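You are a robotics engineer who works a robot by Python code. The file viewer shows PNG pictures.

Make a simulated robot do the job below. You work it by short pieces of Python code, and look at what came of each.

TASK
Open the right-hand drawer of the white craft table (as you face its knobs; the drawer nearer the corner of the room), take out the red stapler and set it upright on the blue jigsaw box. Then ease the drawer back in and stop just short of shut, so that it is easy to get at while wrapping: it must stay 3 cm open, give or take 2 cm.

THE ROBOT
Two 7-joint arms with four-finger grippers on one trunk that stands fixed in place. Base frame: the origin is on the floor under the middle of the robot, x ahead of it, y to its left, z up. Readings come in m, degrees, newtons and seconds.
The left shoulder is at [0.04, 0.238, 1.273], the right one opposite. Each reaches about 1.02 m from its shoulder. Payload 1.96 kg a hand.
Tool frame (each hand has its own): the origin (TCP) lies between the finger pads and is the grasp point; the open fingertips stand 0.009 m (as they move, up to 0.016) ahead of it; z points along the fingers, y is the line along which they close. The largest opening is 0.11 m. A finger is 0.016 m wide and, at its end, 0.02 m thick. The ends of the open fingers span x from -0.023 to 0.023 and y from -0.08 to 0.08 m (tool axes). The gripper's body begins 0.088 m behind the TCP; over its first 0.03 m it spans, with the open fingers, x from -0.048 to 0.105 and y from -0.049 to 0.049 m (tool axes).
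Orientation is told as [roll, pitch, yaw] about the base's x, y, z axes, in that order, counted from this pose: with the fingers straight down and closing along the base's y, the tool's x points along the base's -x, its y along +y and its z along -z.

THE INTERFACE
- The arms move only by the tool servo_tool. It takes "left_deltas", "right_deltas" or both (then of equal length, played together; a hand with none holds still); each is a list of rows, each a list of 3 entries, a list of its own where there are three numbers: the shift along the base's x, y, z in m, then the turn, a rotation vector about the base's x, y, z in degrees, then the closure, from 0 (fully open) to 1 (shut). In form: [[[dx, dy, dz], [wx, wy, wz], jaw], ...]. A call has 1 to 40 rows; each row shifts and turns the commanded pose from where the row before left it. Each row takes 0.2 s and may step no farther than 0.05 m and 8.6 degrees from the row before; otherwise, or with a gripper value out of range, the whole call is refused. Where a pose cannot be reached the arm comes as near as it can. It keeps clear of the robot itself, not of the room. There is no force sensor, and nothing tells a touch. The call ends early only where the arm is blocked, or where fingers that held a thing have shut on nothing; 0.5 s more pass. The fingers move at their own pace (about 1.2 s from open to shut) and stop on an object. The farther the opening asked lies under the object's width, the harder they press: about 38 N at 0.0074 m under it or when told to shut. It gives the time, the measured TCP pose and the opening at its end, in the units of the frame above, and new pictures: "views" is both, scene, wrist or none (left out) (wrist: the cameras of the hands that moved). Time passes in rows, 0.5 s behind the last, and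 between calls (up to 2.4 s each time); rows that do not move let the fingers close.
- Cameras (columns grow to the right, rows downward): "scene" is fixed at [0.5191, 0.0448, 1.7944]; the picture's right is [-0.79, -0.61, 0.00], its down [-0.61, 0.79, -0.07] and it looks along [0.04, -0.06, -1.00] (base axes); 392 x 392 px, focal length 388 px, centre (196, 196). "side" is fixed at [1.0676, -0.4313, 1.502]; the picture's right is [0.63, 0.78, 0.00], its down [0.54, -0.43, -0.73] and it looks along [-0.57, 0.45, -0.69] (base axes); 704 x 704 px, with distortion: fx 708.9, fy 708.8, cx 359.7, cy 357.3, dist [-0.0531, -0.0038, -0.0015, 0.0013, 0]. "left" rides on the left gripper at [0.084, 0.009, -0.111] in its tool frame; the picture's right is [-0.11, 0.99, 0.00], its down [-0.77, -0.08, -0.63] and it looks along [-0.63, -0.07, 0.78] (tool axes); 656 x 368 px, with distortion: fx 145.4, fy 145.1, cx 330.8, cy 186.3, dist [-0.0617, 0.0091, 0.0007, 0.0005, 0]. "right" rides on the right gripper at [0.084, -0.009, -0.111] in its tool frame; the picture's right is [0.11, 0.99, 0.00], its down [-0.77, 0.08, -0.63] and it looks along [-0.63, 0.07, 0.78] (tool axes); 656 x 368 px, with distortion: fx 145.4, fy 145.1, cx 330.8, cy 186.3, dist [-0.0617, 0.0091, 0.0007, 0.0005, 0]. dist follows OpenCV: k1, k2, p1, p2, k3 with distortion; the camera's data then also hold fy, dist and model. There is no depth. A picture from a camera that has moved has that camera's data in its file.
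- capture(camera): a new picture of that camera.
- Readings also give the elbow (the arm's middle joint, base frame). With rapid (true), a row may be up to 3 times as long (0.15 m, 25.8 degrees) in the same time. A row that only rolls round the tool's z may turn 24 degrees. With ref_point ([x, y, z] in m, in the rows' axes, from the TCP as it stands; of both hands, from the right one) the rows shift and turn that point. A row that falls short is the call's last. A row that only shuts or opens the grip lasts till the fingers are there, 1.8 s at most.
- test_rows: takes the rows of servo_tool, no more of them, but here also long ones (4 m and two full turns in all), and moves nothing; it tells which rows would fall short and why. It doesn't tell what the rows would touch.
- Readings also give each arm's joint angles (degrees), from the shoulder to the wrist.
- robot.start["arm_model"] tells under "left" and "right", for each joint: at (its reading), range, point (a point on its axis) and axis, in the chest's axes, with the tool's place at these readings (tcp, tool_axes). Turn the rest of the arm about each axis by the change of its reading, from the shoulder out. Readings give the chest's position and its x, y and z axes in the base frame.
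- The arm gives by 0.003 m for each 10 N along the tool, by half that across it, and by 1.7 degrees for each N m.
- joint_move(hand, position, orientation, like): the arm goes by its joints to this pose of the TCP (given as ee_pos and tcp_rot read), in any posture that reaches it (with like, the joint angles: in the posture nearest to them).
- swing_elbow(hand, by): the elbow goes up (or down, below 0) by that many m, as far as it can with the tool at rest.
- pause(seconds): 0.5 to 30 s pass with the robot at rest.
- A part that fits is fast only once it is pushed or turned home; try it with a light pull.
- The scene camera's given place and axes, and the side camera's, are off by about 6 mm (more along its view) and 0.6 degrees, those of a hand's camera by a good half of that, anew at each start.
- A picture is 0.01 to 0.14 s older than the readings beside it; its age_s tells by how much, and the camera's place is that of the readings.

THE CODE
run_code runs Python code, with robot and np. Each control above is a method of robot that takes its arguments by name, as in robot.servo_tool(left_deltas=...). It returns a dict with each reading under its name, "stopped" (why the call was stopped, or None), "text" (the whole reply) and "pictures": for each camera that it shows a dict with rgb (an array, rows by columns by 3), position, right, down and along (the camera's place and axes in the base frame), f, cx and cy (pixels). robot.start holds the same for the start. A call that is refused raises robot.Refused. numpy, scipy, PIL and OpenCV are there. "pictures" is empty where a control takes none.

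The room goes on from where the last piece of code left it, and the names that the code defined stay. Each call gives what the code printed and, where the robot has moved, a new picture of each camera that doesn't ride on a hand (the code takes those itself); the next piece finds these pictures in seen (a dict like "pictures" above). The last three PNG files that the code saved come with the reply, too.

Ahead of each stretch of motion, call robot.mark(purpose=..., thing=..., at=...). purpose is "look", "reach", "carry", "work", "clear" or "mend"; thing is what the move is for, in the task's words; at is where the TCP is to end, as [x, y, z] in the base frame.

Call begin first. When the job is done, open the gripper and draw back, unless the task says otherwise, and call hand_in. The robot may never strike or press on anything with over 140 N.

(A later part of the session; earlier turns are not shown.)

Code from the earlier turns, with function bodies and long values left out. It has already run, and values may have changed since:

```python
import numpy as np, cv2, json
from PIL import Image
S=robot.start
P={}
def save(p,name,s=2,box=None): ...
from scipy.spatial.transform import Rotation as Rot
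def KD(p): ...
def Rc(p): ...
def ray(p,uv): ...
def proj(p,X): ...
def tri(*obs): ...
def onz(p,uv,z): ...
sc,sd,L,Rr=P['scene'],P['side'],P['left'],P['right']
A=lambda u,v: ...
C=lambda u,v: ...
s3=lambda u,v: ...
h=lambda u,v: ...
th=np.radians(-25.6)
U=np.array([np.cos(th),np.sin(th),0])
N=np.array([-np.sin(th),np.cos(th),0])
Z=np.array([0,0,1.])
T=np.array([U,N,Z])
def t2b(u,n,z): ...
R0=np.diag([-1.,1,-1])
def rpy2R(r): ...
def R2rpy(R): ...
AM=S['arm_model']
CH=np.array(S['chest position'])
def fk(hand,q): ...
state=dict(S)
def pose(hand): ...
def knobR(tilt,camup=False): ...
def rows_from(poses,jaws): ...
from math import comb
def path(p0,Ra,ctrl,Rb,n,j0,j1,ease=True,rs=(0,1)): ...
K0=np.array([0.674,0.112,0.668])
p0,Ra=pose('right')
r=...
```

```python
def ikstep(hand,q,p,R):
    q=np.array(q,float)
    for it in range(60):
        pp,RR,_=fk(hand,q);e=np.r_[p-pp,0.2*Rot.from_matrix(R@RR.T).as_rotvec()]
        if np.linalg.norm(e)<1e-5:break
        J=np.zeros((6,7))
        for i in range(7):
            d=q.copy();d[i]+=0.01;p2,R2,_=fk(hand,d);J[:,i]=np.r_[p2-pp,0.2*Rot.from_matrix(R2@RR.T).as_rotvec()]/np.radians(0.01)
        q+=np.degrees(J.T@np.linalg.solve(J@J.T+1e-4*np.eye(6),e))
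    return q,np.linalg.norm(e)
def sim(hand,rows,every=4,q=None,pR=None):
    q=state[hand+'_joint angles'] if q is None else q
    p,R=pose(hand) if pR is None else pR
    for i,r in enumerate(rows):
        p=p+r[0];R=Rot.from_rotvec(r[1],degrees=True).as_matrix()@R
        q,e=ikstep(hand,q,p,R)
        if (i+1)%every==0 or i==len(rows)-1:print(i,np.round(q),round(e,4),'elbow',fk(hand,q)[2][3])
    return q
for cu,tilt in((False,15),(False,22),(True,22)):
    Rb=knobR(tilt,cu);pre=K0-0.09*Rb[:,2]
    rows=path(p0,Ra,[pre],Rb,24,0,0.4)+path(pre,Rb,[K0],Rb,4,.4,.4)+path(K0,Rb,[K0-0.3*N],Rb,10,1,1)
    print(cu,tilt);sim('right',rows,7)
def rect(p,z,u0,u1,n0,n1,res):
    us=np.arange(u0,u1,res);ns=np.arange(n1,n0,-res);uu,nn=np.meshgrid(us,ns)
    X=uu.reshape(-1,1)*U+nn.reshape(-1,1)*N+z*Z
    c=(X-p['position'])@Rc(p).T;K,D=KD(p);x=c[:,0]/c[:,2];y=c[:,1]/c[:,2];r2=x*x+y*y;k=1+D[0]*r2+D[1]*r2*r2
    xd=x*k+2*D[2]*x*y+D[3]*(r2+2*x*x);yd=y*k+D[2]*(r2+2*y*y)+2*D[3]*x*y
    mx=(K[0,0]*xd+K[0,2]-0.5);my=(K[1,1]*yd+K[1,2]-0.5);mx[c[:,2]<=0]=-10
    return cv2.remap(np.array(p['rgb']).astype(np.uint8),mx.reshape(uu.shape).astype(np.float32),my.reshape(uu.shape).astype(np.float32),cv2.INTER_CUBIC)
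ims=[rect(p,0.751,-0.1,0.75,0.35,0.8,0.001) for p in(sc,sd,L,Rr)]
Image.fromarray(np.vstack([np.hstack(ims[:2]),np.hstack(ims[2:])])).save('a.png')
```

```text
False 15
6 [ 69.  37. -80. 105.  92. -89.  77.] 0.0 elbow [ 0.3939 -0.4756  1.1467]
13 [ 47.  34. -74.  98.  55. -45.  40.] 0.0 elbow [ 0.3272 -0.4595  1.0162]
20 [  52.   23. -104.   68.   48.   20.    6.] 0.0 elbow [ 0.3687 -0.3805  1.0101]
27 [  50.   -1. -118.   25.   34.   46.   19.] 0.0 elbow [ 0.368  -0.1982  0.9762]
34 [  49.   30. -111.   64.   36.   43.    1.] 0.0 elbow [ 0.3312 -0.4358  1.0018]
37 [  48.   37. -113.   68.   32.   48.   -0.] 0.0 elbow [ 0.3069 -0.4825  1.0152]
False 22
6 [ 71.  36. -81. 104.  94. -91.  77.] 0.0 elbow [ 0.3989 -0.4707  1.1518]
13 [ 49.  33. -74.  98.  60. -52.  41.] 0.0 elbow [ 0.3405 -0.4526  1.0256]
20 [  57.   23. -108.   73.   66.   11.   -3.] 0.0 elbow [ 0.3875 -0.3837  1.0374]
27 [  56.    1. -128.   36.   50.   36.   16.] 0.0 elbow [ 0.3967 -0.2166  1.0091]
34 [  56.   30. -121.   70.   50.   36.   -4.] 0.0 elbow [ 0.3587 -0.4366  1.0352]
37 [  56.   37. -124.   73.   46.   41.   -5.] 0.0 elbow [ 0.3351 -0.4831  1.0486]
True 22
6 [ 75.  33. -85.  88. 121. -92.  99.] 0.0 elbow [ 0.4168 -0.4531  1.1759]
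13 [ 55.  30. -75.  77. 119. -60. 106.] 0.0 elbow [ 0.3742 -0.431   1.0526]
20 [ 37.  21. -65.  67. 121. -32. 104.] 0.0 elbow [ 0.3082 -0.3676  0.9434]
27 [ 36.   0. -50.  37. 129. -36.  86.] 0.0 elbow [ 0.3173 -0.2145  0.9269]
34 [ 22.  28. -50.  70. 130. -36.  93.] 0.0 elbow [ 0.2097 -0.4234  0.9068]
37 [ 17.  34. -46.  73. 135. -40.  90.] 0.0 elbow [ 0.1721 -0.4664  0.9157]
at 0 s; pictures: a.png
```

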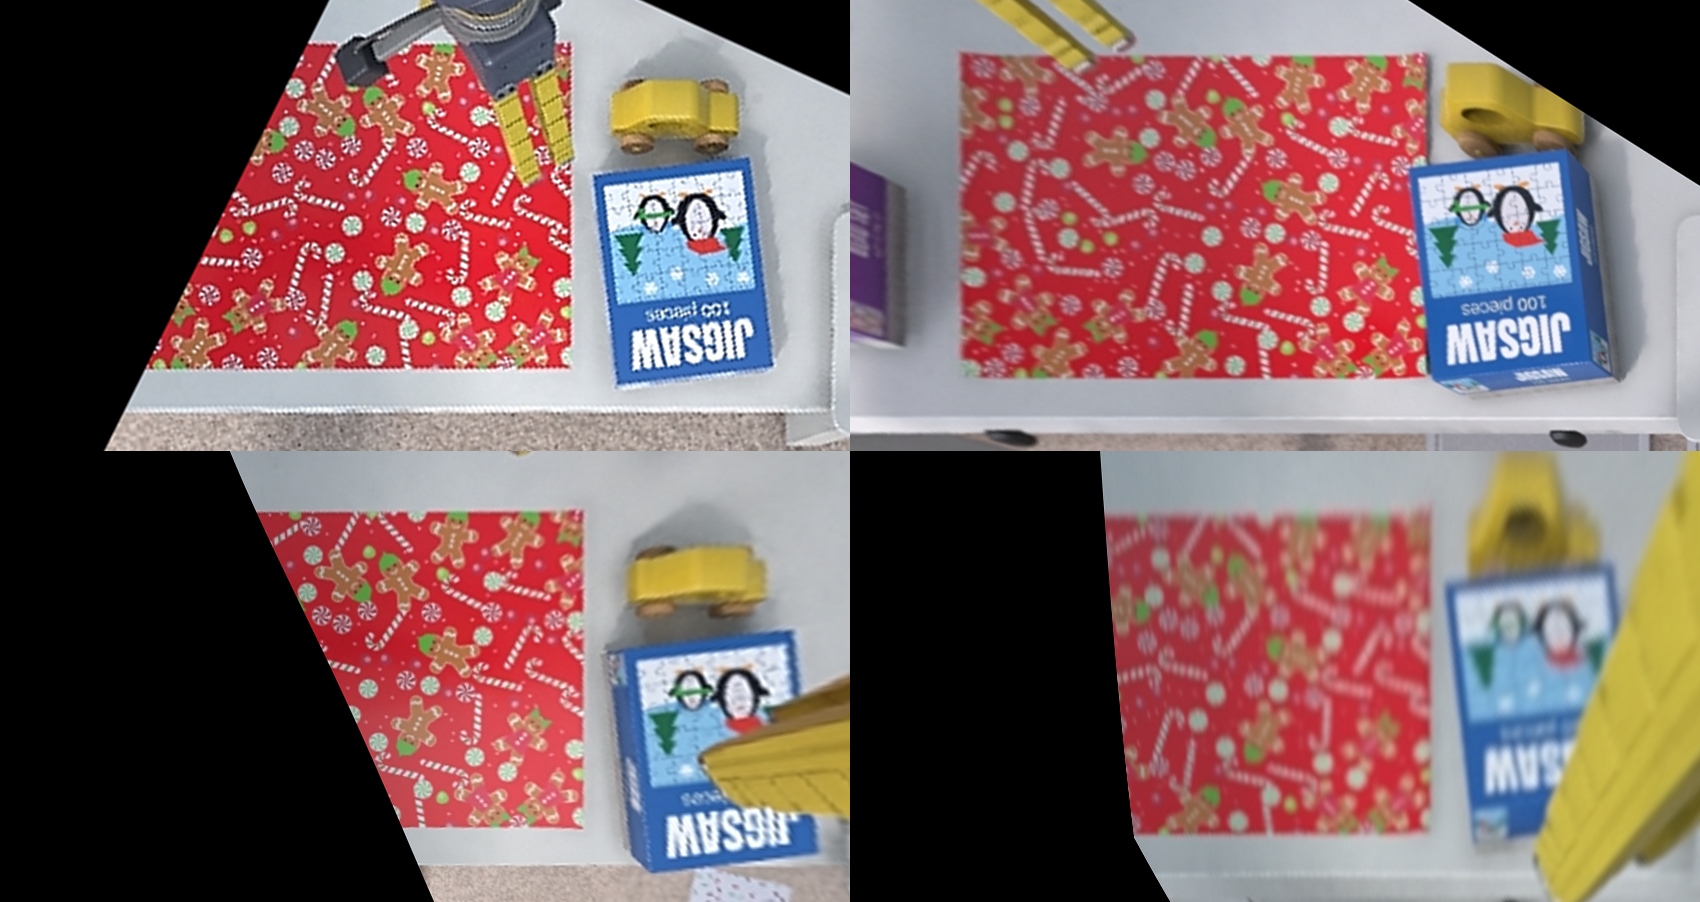

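```python
from scipy.optimize import least_squares
def match(pref,p,z,pts,half=22,srch=25,thr=0.75):
    u0,u1,n0,n1=-0.1,0.8,0.33,0.82
    a=rect(pref,z,u0,u1,n0,n1,0.001);b=rect(p,z,u0,u1,n0,n1,0.001)
    a=cv2.GaussianBlur(a,(0,0),1.5)[:,:,1];b=cv2.GaussianBlur(b,(0,0),1.0)[:,:,1];out={}
    for k,(u,n) in enumerate(pts):
        c=int(round((u-u0)*1000));r=int(round((n1-n)*1000))
        t=a[r-half:r+half+1,c-half:c+half+1];w=b[r-half-srch:r+half+srch+1,c-half-srch:c+half+srch+1]
        if (w==0).mean()>0.02: continue
        m=cv2.matchTemplate(w,t,cv2.TM_CCOEFF_NORMED);_,mv,_,(x,y)=cv2.minMaxLoc(m)
        if mv<thr or not(0<x<2*srch and 0<y<2*srch):continue
        dx=0.5*(m[y,x-1]-m[y,x+1])/(m[y,x-1]-2*m[y,x]+m[y,x+1]);dy=0.5*(m[y-1,x]-m[y+1,x])/(m[y-1,x]-2*m[y,x]+m[y+1,x])
        out[k]=proj(p,t2b(u+(x+dx-srch)/1000,n-(y+dy-srch)/1000,z))[0]
    return out
paper=[(u,n) for u in np.arange(0.15,0.45,0.04) for n in np.arange(0.45,0.73,0.045)]
boxp=[(u,n) for u in (0.545,0.58,0.615) for n in (0.45,0.49,0.53,0.57)]
cams=[('side',sd),('scene',sc),('left',L),('right',Rr)]
OBS=[]
for k,(u,n) in enumerate(paper):OBS.append((0,k,proj(sd,t2b(u,n,0.751))[0]))
for k,(u,n) in enumerate(boxp):OBS.append((0,len(paper)+k,proj(sd,t2b(u,n,0.787))[0]))
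def addobs(ci):
    m=match(sd,cams[ci][1],0.751,paper);m2=match(sd,cams[ci][1],0.787,boxp);print(ci,len(m),len(m2))
    OBS.extend([(ci,k,v) for k,v in m.items()]+[(ci,len(paper)+k,v) for k,v in m2.items()])
for ci in (1,2,3):addobs(ci)
def corr(p,d):
    q=dict(p);R=Rc(p);q['position']=p['position']+R.T@d[:3];R=Rot.from_rotvec(d[3:]).as_matrix()@R
    q['right'],q['down'],q['along']=R;return q
names=['side','scene','left','right']
sig=np.array([[.004,.004,.007]+[np.radians(.4)]*3]*2+[[.002,.002,.0035]+[np.radians(.25)]*3]*2)
def BA():
    allp=np.array(paper+boxp);isb=np.arange(len(allp))>=len(paper)
    def f(x):
        d=x[:24].reshape(4,6);zs=np.where(isb,x[25],x[24]);X=np.c_[x[26:].reshape(-1,2),zs]@T;res=[(d/sig).ravel()]
        for ci,(nm,p) in enumerate(cams):
            o=[(k,v) for c,k,v in OBS if c==ci]
            if o:res.append(((proj(corr(p,d[names.index(nm)]),X[[k for k,v in o]])-np.array([v for k,v in o]))/0.4).ravel())
        return np.concatenate(res)
    r=least_squares(f,np.r_[np.zeros(24),0.751,0.787,allp.ravel()],loss='soft_l1',f_scale=2.5,x_scale=0.01)
    print(r.x[:24].reshape(4,6),r.x[24:26],np.median(abs(r.fun[24:]))*0.4)
    return dict(zip(names,r.x[:24].reshape(4,6))),r.x[24:26]
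CD,zs=BA()
cc=lambda nm,p:corr(p,CD[nm])
sd2,sc2,L2,R2=[cc(n,p) for n,p in cams[:4]]
def trit(*o):
    X,e=tri(*o);return T@X,e
print('knob',trit((sd2,A(324,540)),(R2,C(546,716))))
print('box1',trit((sd2,A(352,226)),(sc2,s3(403,678))))
print('box2',trit((sd2,A(568,546)),(sc2,s3(308,533))))
print('box3',trit((sd2,A(1095,380)),(sc2,s3(110,660)),(R2,C(720,1128))))
print('box4',trit((sd2,A(838,96)),(sc2,s3(203,808)),(R2,C(967,965))))
for nm,p,pts in [('scene',sc2,[s3(345,480),s3(500,812),s3(677,1172)]),('side',sd2,[h(672,238),A(130,0),A(300,360),A(505,795)]),('right',R2,[C(1438,95),C(1185,305),C(860,565),C(600,790)]),('left',L2,[h(457,2),h(450,240)])]:
    print(nm,np.array([T@onz(p,q,zs[0]) for q in pts])[:,:2].tolist())
```

```text
1 41 12
2 30 9
3 42 11
[[ 0.0009  0.0033  0.0005 -0.0004  0.0022 -0.0011]
 [ 0.0008 -0.002   0.0051 -0.011  -0.0047 -0.0014]
 [ 0.0006  0.0005 -0.0053 -0.0008  0.0018 -0.0002]
 [ 0.0001 -0.0005  0.0009  0.001  -0.0013 -0.001 ]] [0.7489 0.7939] 0.03514295345519258
knob (array([0.5602, 0.3916, 0.6665]), array([0.0005, 0.0005]))
box1 (array([0.5245, 0.3979, 0.7948]), array([0.0008, 0.0008]))
box2 (array([0.6724, 0.4153, 0.7959]), array([0.0005, 0.0005]))
box3 (array([0.649 , 0.6135, 0.7942]), array([0.0006, 0.001 , 0.0009]))
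box4 (array([0.5015, 0.5962, 0.7927]), array([0.0001, 0.0001, 0.0001]))
scene [[0.7116919976544285, 0.37233473586849825], [0.3831706746429384, 0.3782887611733167], [0.03998936910815944, 0.3775715792822141]]
side [[-0.44442702164489356, 0.3818133940658858], [0.34417916577761987, 0.37772669893751737], [0.5417511454974545, 0.37882722418010906], [0.7254347651335488, 0.3799313328536973]]
right [[0.25502901042403564, 0.37547525376084234], [0.31662721755492085, 0.3800216056083158], [0.4353986725906901, 0.3783629700606869], [0.5661259182351086, 0.38462257992207055]]
left [[0.314734433430887, 0.3821952028912491], [0.5114928653539774, 0.3821148960717777]]
at 0 s; pictures: none, as the robot has not moved
```

```python
CMD={h_:pose(h_) for h_ in('left','right')}
def go(left=None,right=None,views='both'):
    kw={}
    if left:kw['left_deltas']=left
    if right:kw['right_deltas']=right
    r=robot.servo_tool(views=views,**kw)
    state.update({k:v for k,v in r.items() if k!='pictures'})
    print('stopped:',r['stopped']);print(r['text'])
    for h_ in('left','right'):print(h_,'table coords',T@pose(h_)[0])
    return r
def chk(rows): print(len(rows),'max step',max(np.linalg.norm(r[0]) for r in rows),max(np.linalg.norm(r[1]) for r in rows))
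def cap(c): return cc(c,robot.capture(camera=c)['pictures'][c])
K0=t2b(0.5602,0.3916,0.6665);RK=knobR(20,True)
pre=K0-0.065*RK[:,2]
p0,Ra=pose('right')
rows=path(p0,Ra,[pre-0.13*RK[:,2],pre],RK,22,0,0.42);chk(rows)
t=robot.test_rows(right_deltas=rows);print(t['text'])
if 'every row' in t['text']:
    robot.mark(purpose='reach',thing='knob of the right-hand drawer',at=K0.tolist())
    r=go(right=rows)
    R3=cap('right');save(R3,'a.png',2);save(R3,'b.png',10,(270,110,400,220))
```

```text
22 max step 0.026204074960994087 7.940522500622377
every row is in reach
stopped: None
time_s: 4.9
left_ee_pos: [0.6368, 0.3644, 0.9771]
left_tcp_rot: [0.0, 0.0, 5.2]
left_opening: 0.1102
left_joint angles: [63.7, 45.5, -57.2, 88.1, 116.6, -127.8, 85.9]
left_elbow: [0.3444, 0.5314, 1.1421]
right_ee_pos: [0.6491, 0.0555, 0.686]
right_tcp_rot: [-0.5, 69.9, -116.1]
right_opening: 0.0641
right_joint angles: [32.1, 11.5, -55.2, 54.1, 128.8, -32.0, 92.0]
right_elbow: [0.286, -0.3, 0.9104]
right joints allow a turn about the tool's z of: [100.0, -270.0]
chest position: [0.0006, -0.0002, 1.2731]
chest axes: [[1.0, 0.0, 0.0001], [0.0, 1.0, 0.0], [-0.0001, 0.0, 1.0]]
left table coords [0.4168 0.6038 0.9771]
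right table coords [0.5614 0.3305 0.686 ]
at 5 s; pictures: scene, side, a.png, b.png
```

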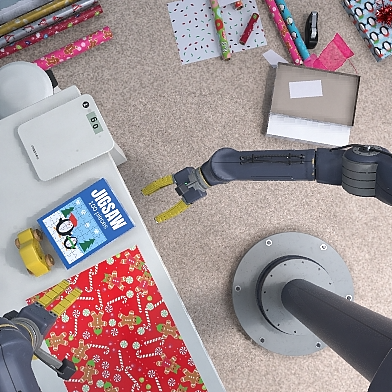

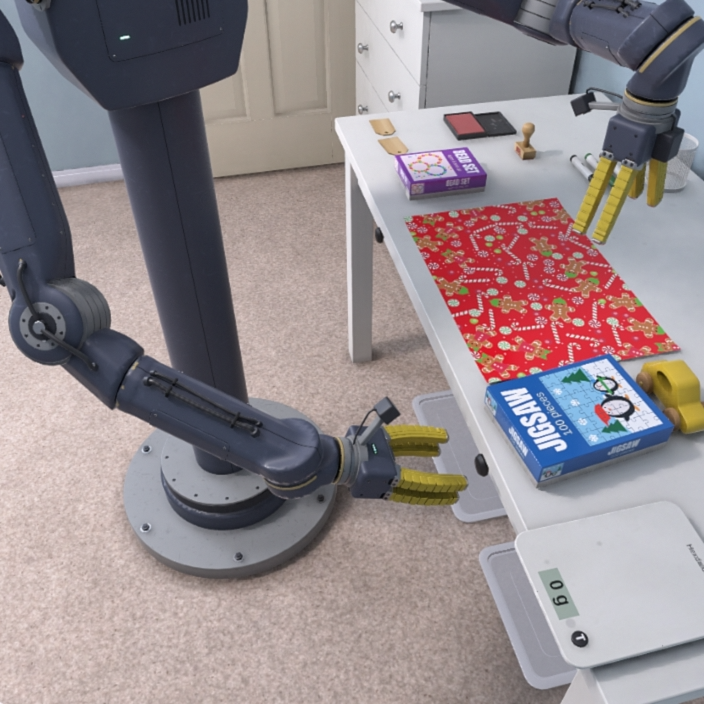

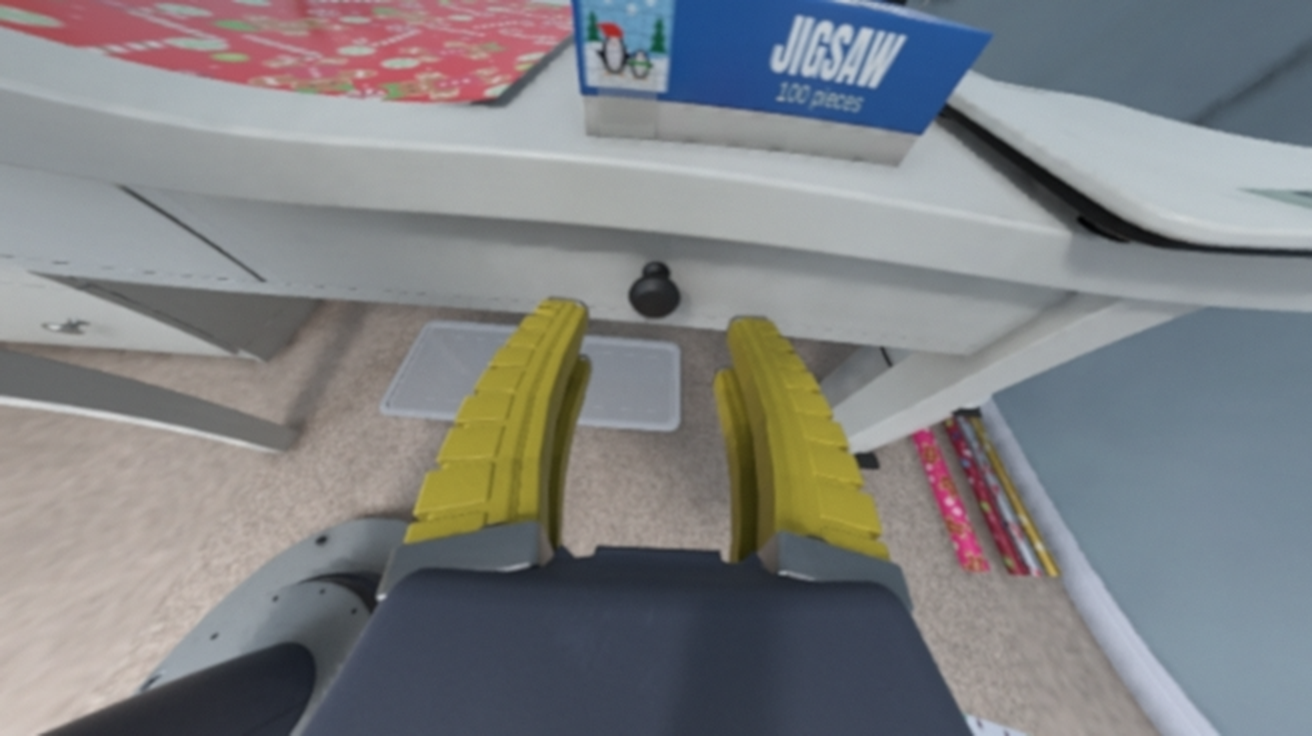

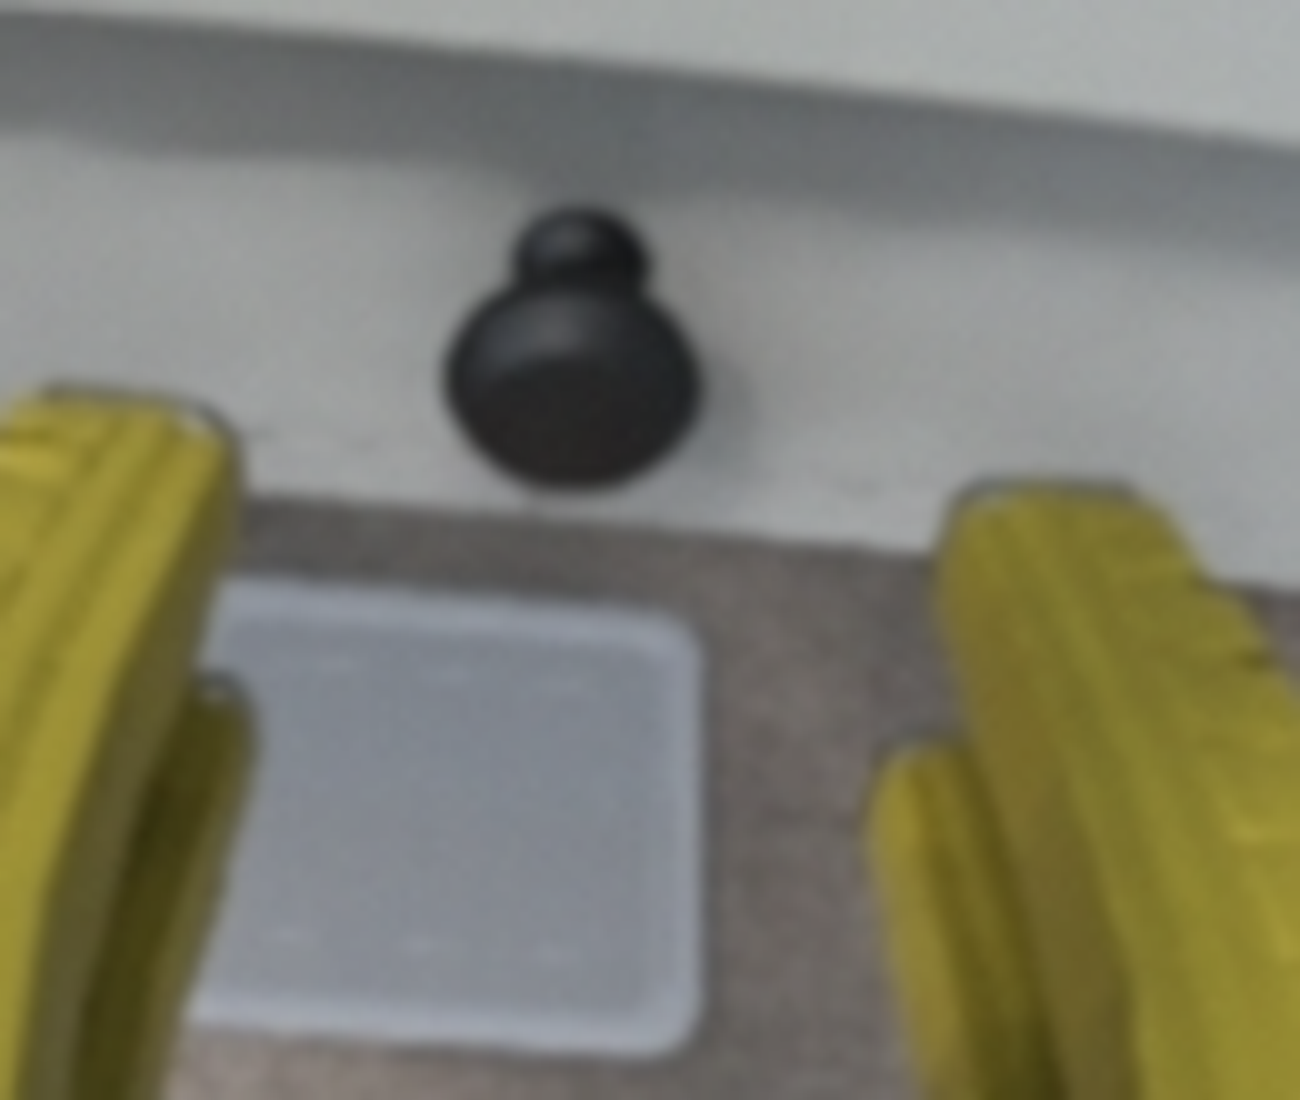

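```python
B=lambda u,v:(270+u/10,110+v/10)
k,e=trit((sd2,A(324,540)),(R2,C(546,716)),(R3,B(573,385)));print(k,e)
print(trit((sd2,A(324,540)),(R3,B(573,385))))
def onn(p,uv,n):
    o,d=ray(p,uv); return T@(o+d*(n-o@N)/(d@N))
for z in (0.662,0.6665,0.671):
  print(z,'head',T@onz(R3,B(573,385),z),'foot',T@onz(R3,B(581,262),z),'w',T@onz(R3,B(443,375),z),T@onz(R3,B(703,390),z))
print('cam',T@R3['position'])
print('box foot',T@onz(R3,h(587,134),0.749),T@onz(R3,h(897,165),0.749))
print('box top corner',trit((R3,h(992,33)),(sd2,A(568,546)),(sc2,s3(308,533))))
print('edge top',T@onz(R3,h(660,168),0.749),'edge low',onn(R3,B(600,62),0.379))
for n in(0.41,0.42):print('front',onn(R3,h(264,281),n),onn(R3,h(120,186),n),onn(R3,B(600,525),n),onn(R3,h(968,354),n),onn(R3,h(1072,294),n))
print('gap',trit((R3,h(264,281)),(R2,C(1120,200))))
SD3=cap('side');save(SD3,'a.png',10,(400,400,520,520))
p,R=pose('right');print(proj(SD3,[p+R@[x,y,0.012] for x in(-.015,.015) for y in(-.04,.04)]))
print((proj(R3,[p+R@[x,y,0.013] for x in(-.007,.023) for y in(-.032,.032)])-[270,110])*10)
```

```text
[0.5597 0.3921 0.668 ] [0.002  0.0009 0.0029]
(array([0.5595, 0.3925, 0.6681]), array([0.0024, 0.0024]))
0.662 head [0.5584 0.4017 0.662 ] foot [0.5584 0.4265 0.662 ] w [0.5409 0.4013 0.662 ] [0.5762 0.4031 0.662 ]
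0.6665 head [0.5583 0.3971 0.6665] foot [0.5583 0.4212 0.6665] w [0.5413 0.3967 0.6665] [0.5755 0.3985 0.6665]
0.671 head [0.5582 0.3925 0.671 ] foot [0.5582 0.4158 0.671 ] w [0.5417 0.3922 0.671 ] [0.5748 0.3939 0.671 ]
cam [0.5539 0.2575 0.8039]
box foot [0.5208 0.4111 0.749 ] [0.6794 0.4308 0.749 ]
box top corner (array([0.6716, 0.4157, 0.7969]), array([0.002 , 0.0015, 0.0008]))
edge top [0.5544 0.3859 0.749 ] edge low [0.557  0.379  0.7249]
front [0.2608 0.41   0.6389] [0.2605 0.41   0.7031] [0.5655 0.41   0.6237] [0.8489 0.41   0.6265] [0.8494 0.41   0.7025]
front [0.2416 0.42   0.628 ] [0.2412 0.42   0.6965] [0.5662 0.42   0.6118] [0.8682 0.42   0.6149] [0.8688 0.42   0.6958]
gap (array([0.2439, 0.4173, 0.6286]), array([0.0017, 0.0017]))
[[437.7172 450.7546]
 [454.6825 493.6795]
 [445.8485 437.4299]
 [463.5834 480.4086]]
[[278.2371 690.8914]
 [880.6654 741.2468]
 [267.8509 428.974 ]
 [951.1555 494.2795]]
at 5 s; pictures: a.png
```

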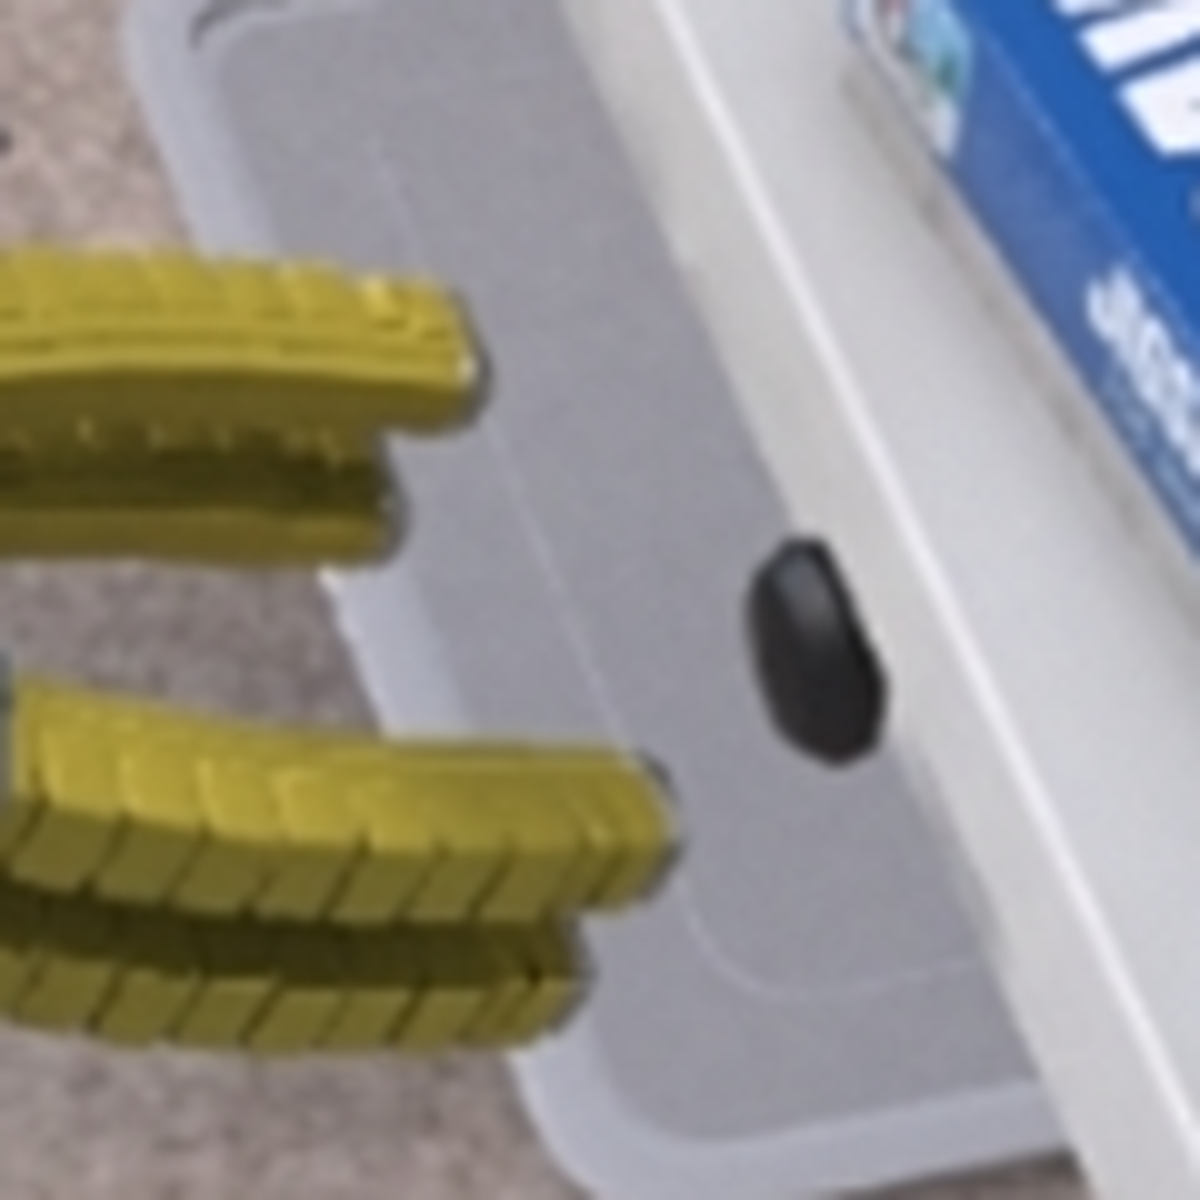

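```python
CMD['right']=(pre,RK)
K1=t2b(0.559,0.392,0.6685);RK1=knobR(17,True)
p0,Ra=pose('right')
rows=path(p0,Ra,[K1],RK1,7,0.42,0.5);chk(rows)
t=robot.test_rows(right_deltas=rows);print(t['text'])
if 'every row' in t['text']:
    r=go(right=rows)
    R4=cap('right');save(R4,'a.png',2);save(R4,'b.png',10,(270,110,400,220));SD4=cap('side');save(SD4,'c.png',10,(400,400,520,520))
```

```text
7 max step 0.01204771432716584 0.5846315052346445
every row is in reach
stopped: None
time_s: 6.8
left_ee_pos: [0.6368, 0.3642, 0.9772]
left_tcp_rot: [0.0, 0.0, 5.1]
left_opening: 0.1102
left_joint angles: [63.7, 45.5, -57.2, 88.1, 116.6, -127.8, 85.9]
left_elbow: [0.3444, 0.5314, 1.1421]
right_ee_pos: [0.6754, 0.1126, 0.6702]
right_tcp_rot: [-0.1, 73.1, -115.7]
right_opening: 0.0559
right_joint angles: [35.6, -2.7, -42.8, 29.5, 136.1, -43.8, 75.6]
right_elbow: [0.3164, -0.1963, 0.9267]
right joints allow a turn about the tool's z of: [100.0, -250.0]
chest position: [0.0006, -0.0003, 1.2731]
chest axes: [[1.0, 0.0, 0.0], [0.0, 1.0, 0.0001], [0.0, -0.0001, 1.0]]
left table coords [0.4169 0.6036 0.9772]
right table coords [0.5604 0.3934 0.6702]
at 7 s; pictures: scene, side, a.png, b.png, c.png
```

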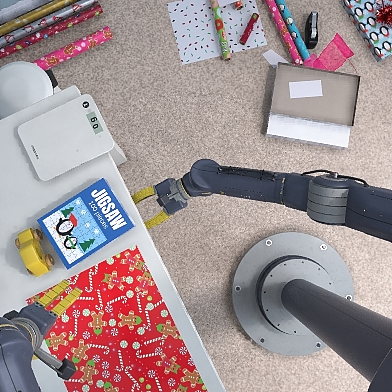

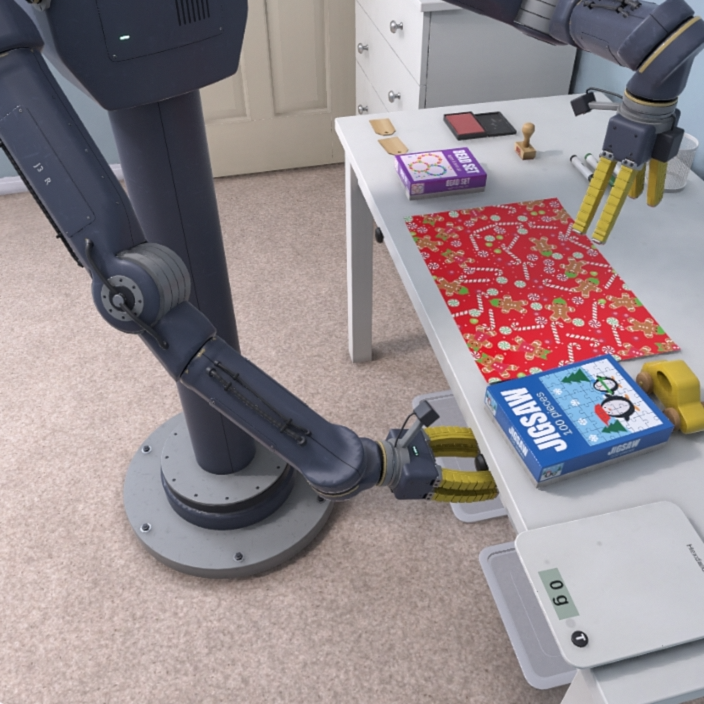

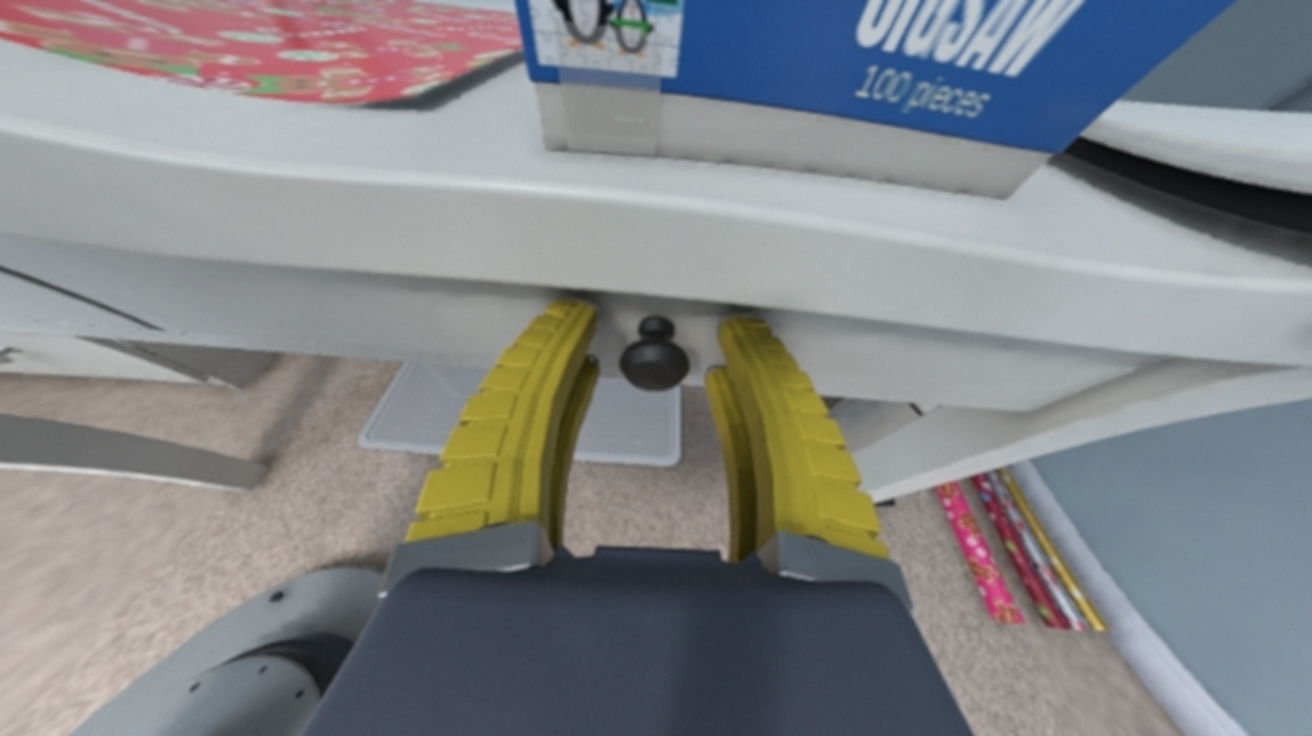

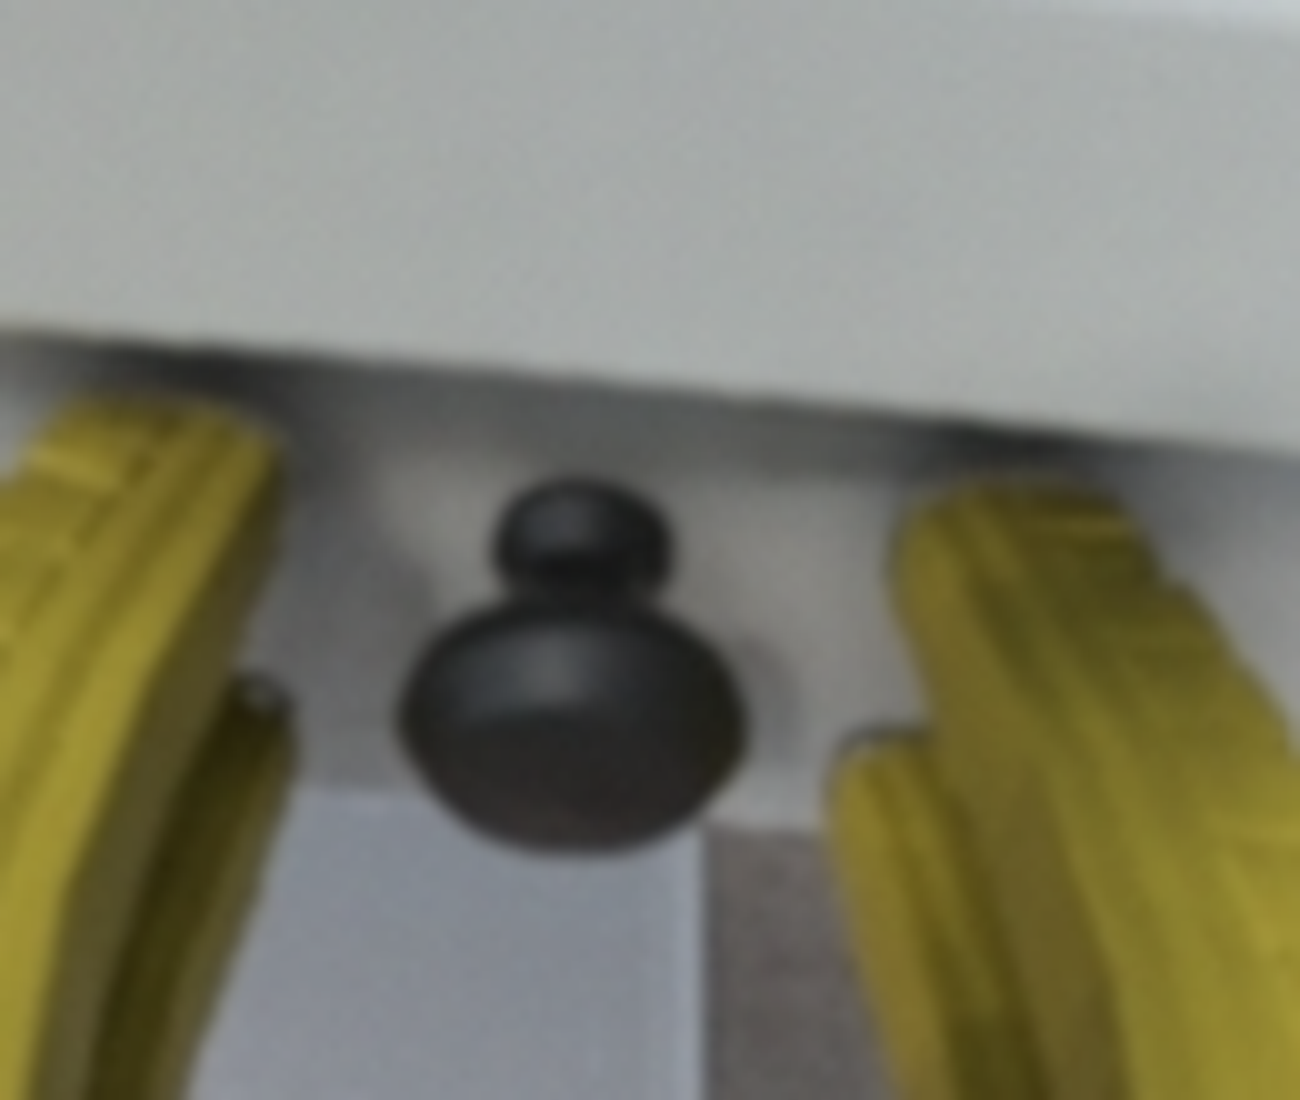

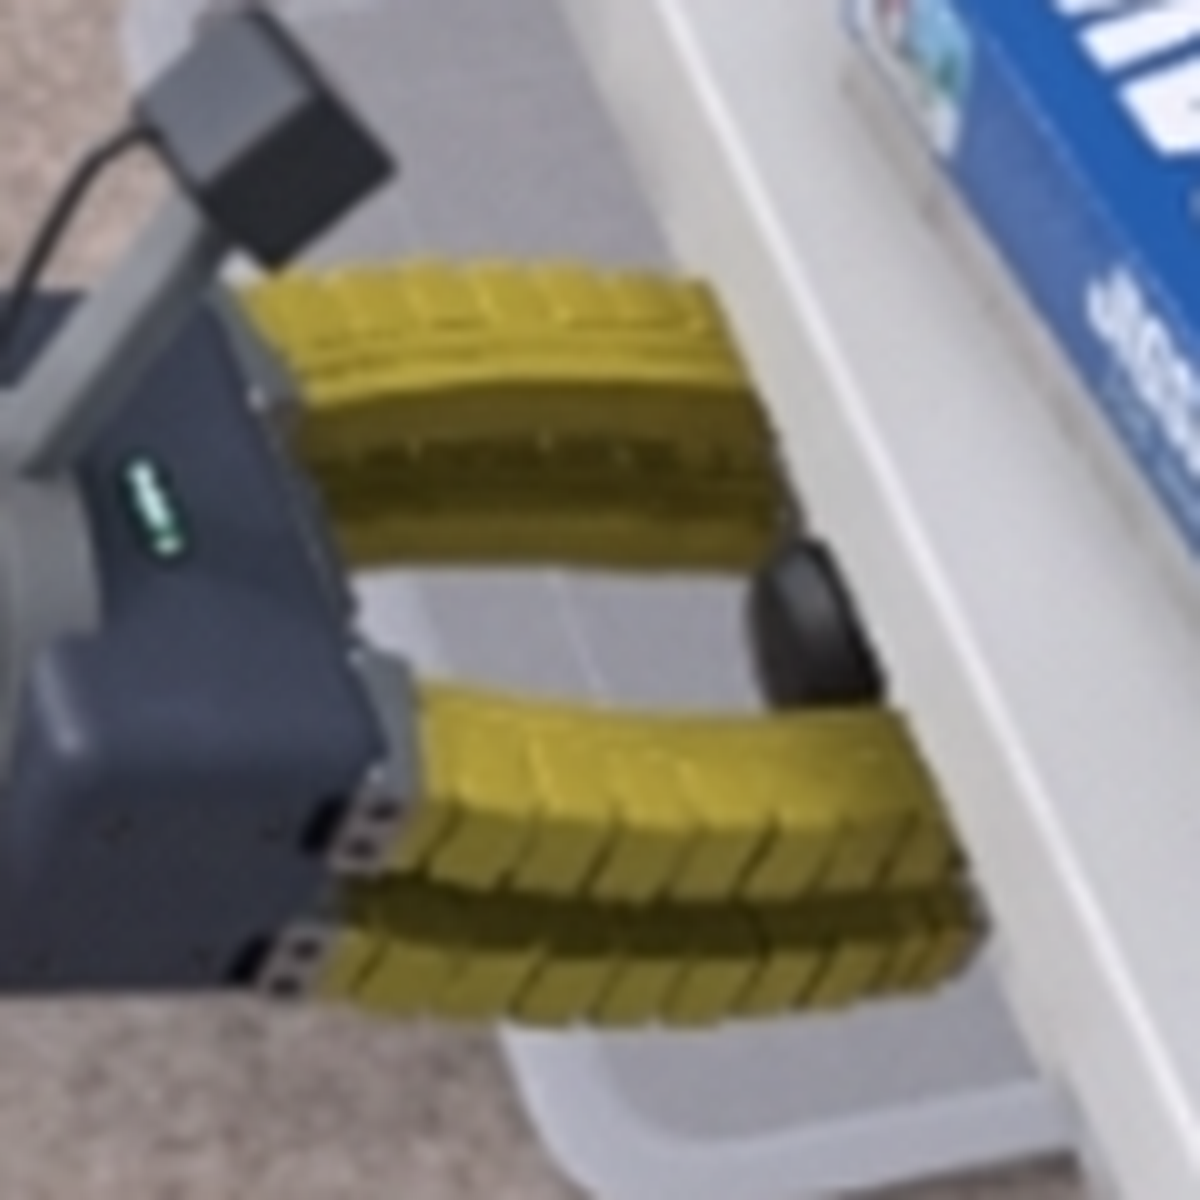

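```python
print('head',trit((R3,B(573,385)),(R4,B(572,724))),trit((R3,B(573,385)),(R4,B(572,724)),(sd2,A(325,541))))
print('foot',trit((R3,B(581,262)),(R4,B(584,545))))
p,R=pose('right');print((proj(R4,p)-[270,110])*10,(proj(SD4,p)-400)*10)
print('gap',trit((R3,h(264,281)),(R4,h(162,331))),trit((R3,h(968,354)),(R4,h(1028,411))))
print('box foot',trit((R3,h(587,134)),(R4,h(547,149))),trit((R3,h(897,165)),(R4,h(1006,198))))
# direction of the drawer's lower edge
for p_,pts in((R3,[h(264,292),B(600,525),h(968,354)]),(R4,[h(200,348),B(760,828),h(1028,411)])): print([T@onz(p_,q,0.62) for q in pts])
```

```text
head (array([0.5571, 0.3911, 0.6722]), array([0.001, 0.001])) (array([0.5581, 0.3943, 0.6662]), array([0.0022, 0.0019, 0.0033]))
foot (array([0.5571, 0.4113, 0.6747]), array([0.0009, 0.0009]))
[[617.6469 719.8302]] [[826.9611 630.4269]]
gap (array([0.2463, 0.4174, 0.6299]), array([0.0008, 0.0008])) (array([0.866 , 0.4187, 0.6151]), array([0.001, 0.001]))
box foot (array([0.5258, 0.3872, 0.7567]), array([0.0008, 0.0008])) (array([0.6714, 0.4194, 0.7518]), array([0.0007, 0.0007]))
[array([0.2365, 0.4153, 0.62  ]), array([0.5657, 0.4131, 0.62  ]), array([0.8597, 0.4156, 0.62  ])]
[array([0.2611, 0.4124, 0.62  ]), array([0.5842, 0.414 , 0.62  ]), array([0.8549, 0.4148, 0.62  ])]
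at 7 s; pictures: none, as the robot has not moved
```

```python
d=t2b(-0.002,-0.001,-0.001)
r=go(right=[[d.tolist(),[0,0,0],0.7],[[0,0,0],[0,0,0],1.0]])
SHUT=T@pose('right')[0];R5=cap('right');save(R5,'a.png',10,(270,110,400,220))
if 0.015<state['right_opening']<0.036:
    p0,Ra=pose('right');tgt=p0-0.22*N
    rows=path(p0,Ra,[tgt],Ra,16,1,1);chk(rows)
    t=robot.test_rows(right_deltas=rows);print(t['text'])
    if 'every row' in t['text']:
        robot.mark(purpose='work',thing='right-hand drawer',at=tgt.tolist())
        r=go(right=rows)
        R6=cap('right');save(R6,'b.png',2);SC6=cap('scene');SD6=cap('side');save(SC6,'c.png',3)
```

```text
stopped: None
time_s: 7.8
left_ee_pos: [0.637, 0.3644, 0.977]
left_tcp_rot: [0.0, 0.0, 5.1]
left_opening: 0.1102
left_joint angles: [63.7, 45.6, -57.2, 88.1, 116.6, -127.8, 85.9]
left_elbow: [0.3444, 0.5314, 1.1421]
right_ee_pos: [0.6736, 0.1105, 0.6675]
right_tcp_rot: [-0.1, 73.0, -115.7]
right_opening: 0.0214
right_joint angles: [35.4, -2.7, -42.7, 29.5, 136.0, -43.8, 75.5]
right_elbow: [0.3144, -0.196, 0.9259]
right joints allow a turn about the tool's z of: [100.0, -250.0]
chest position: [0.0009, -0.0002, 1.2731]
chest axes: [[1.0, -0.0001, -0.0002], [0.0001, 1.0, 0.0], [0.0002, 0.0, 1.0]]
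left table coords [0.417  0.6039 0.977 ]
right table coords [0.5597 0.3907 0.6675]
16 max step 0.01814892578124998 0.0
every row is in reach
stopped: None
time_s: 11.5
left_ee_pos: [0.6371, 0.3645, 0.9768]
left_tcp_rot: [0.0, 0.0, 5.2]
left_opening: 0.1102
left_joint angles: [63.7, 45.6, -57.2, 88.1, 116.6, -127.7, 85.9]
left_elbow: [0.343, 0.5364, 1.1428]
right_ee_pos: [0.5777, -0.0872, 0.6673]
right_tcp_rot: [0.0, 73.1, -115.6]
right_opening: 0.0206
right_joint angles: [19.5, 24.3, -43.9, 65.3, 136.6, -42.5, 85.5]
right_elbow: [0.2, -0.4003, 0.8932]
right joints allow a turn about the tool's z of: [100.0, -270.0]
chest position: [0.0011, -0.0001, 1.2731]
chest axes: [[1.0, 0.0, -0.0004], [0.0, 1.0, -0.0001], [0.0004, 0.0001, 1.0]]
left table coords [0.4171 0.604  0.9768]
right table coords [0.5587 0.171  0.6673]
at 12 s; pictures: scene, side, a.png, b.png, c.png
```

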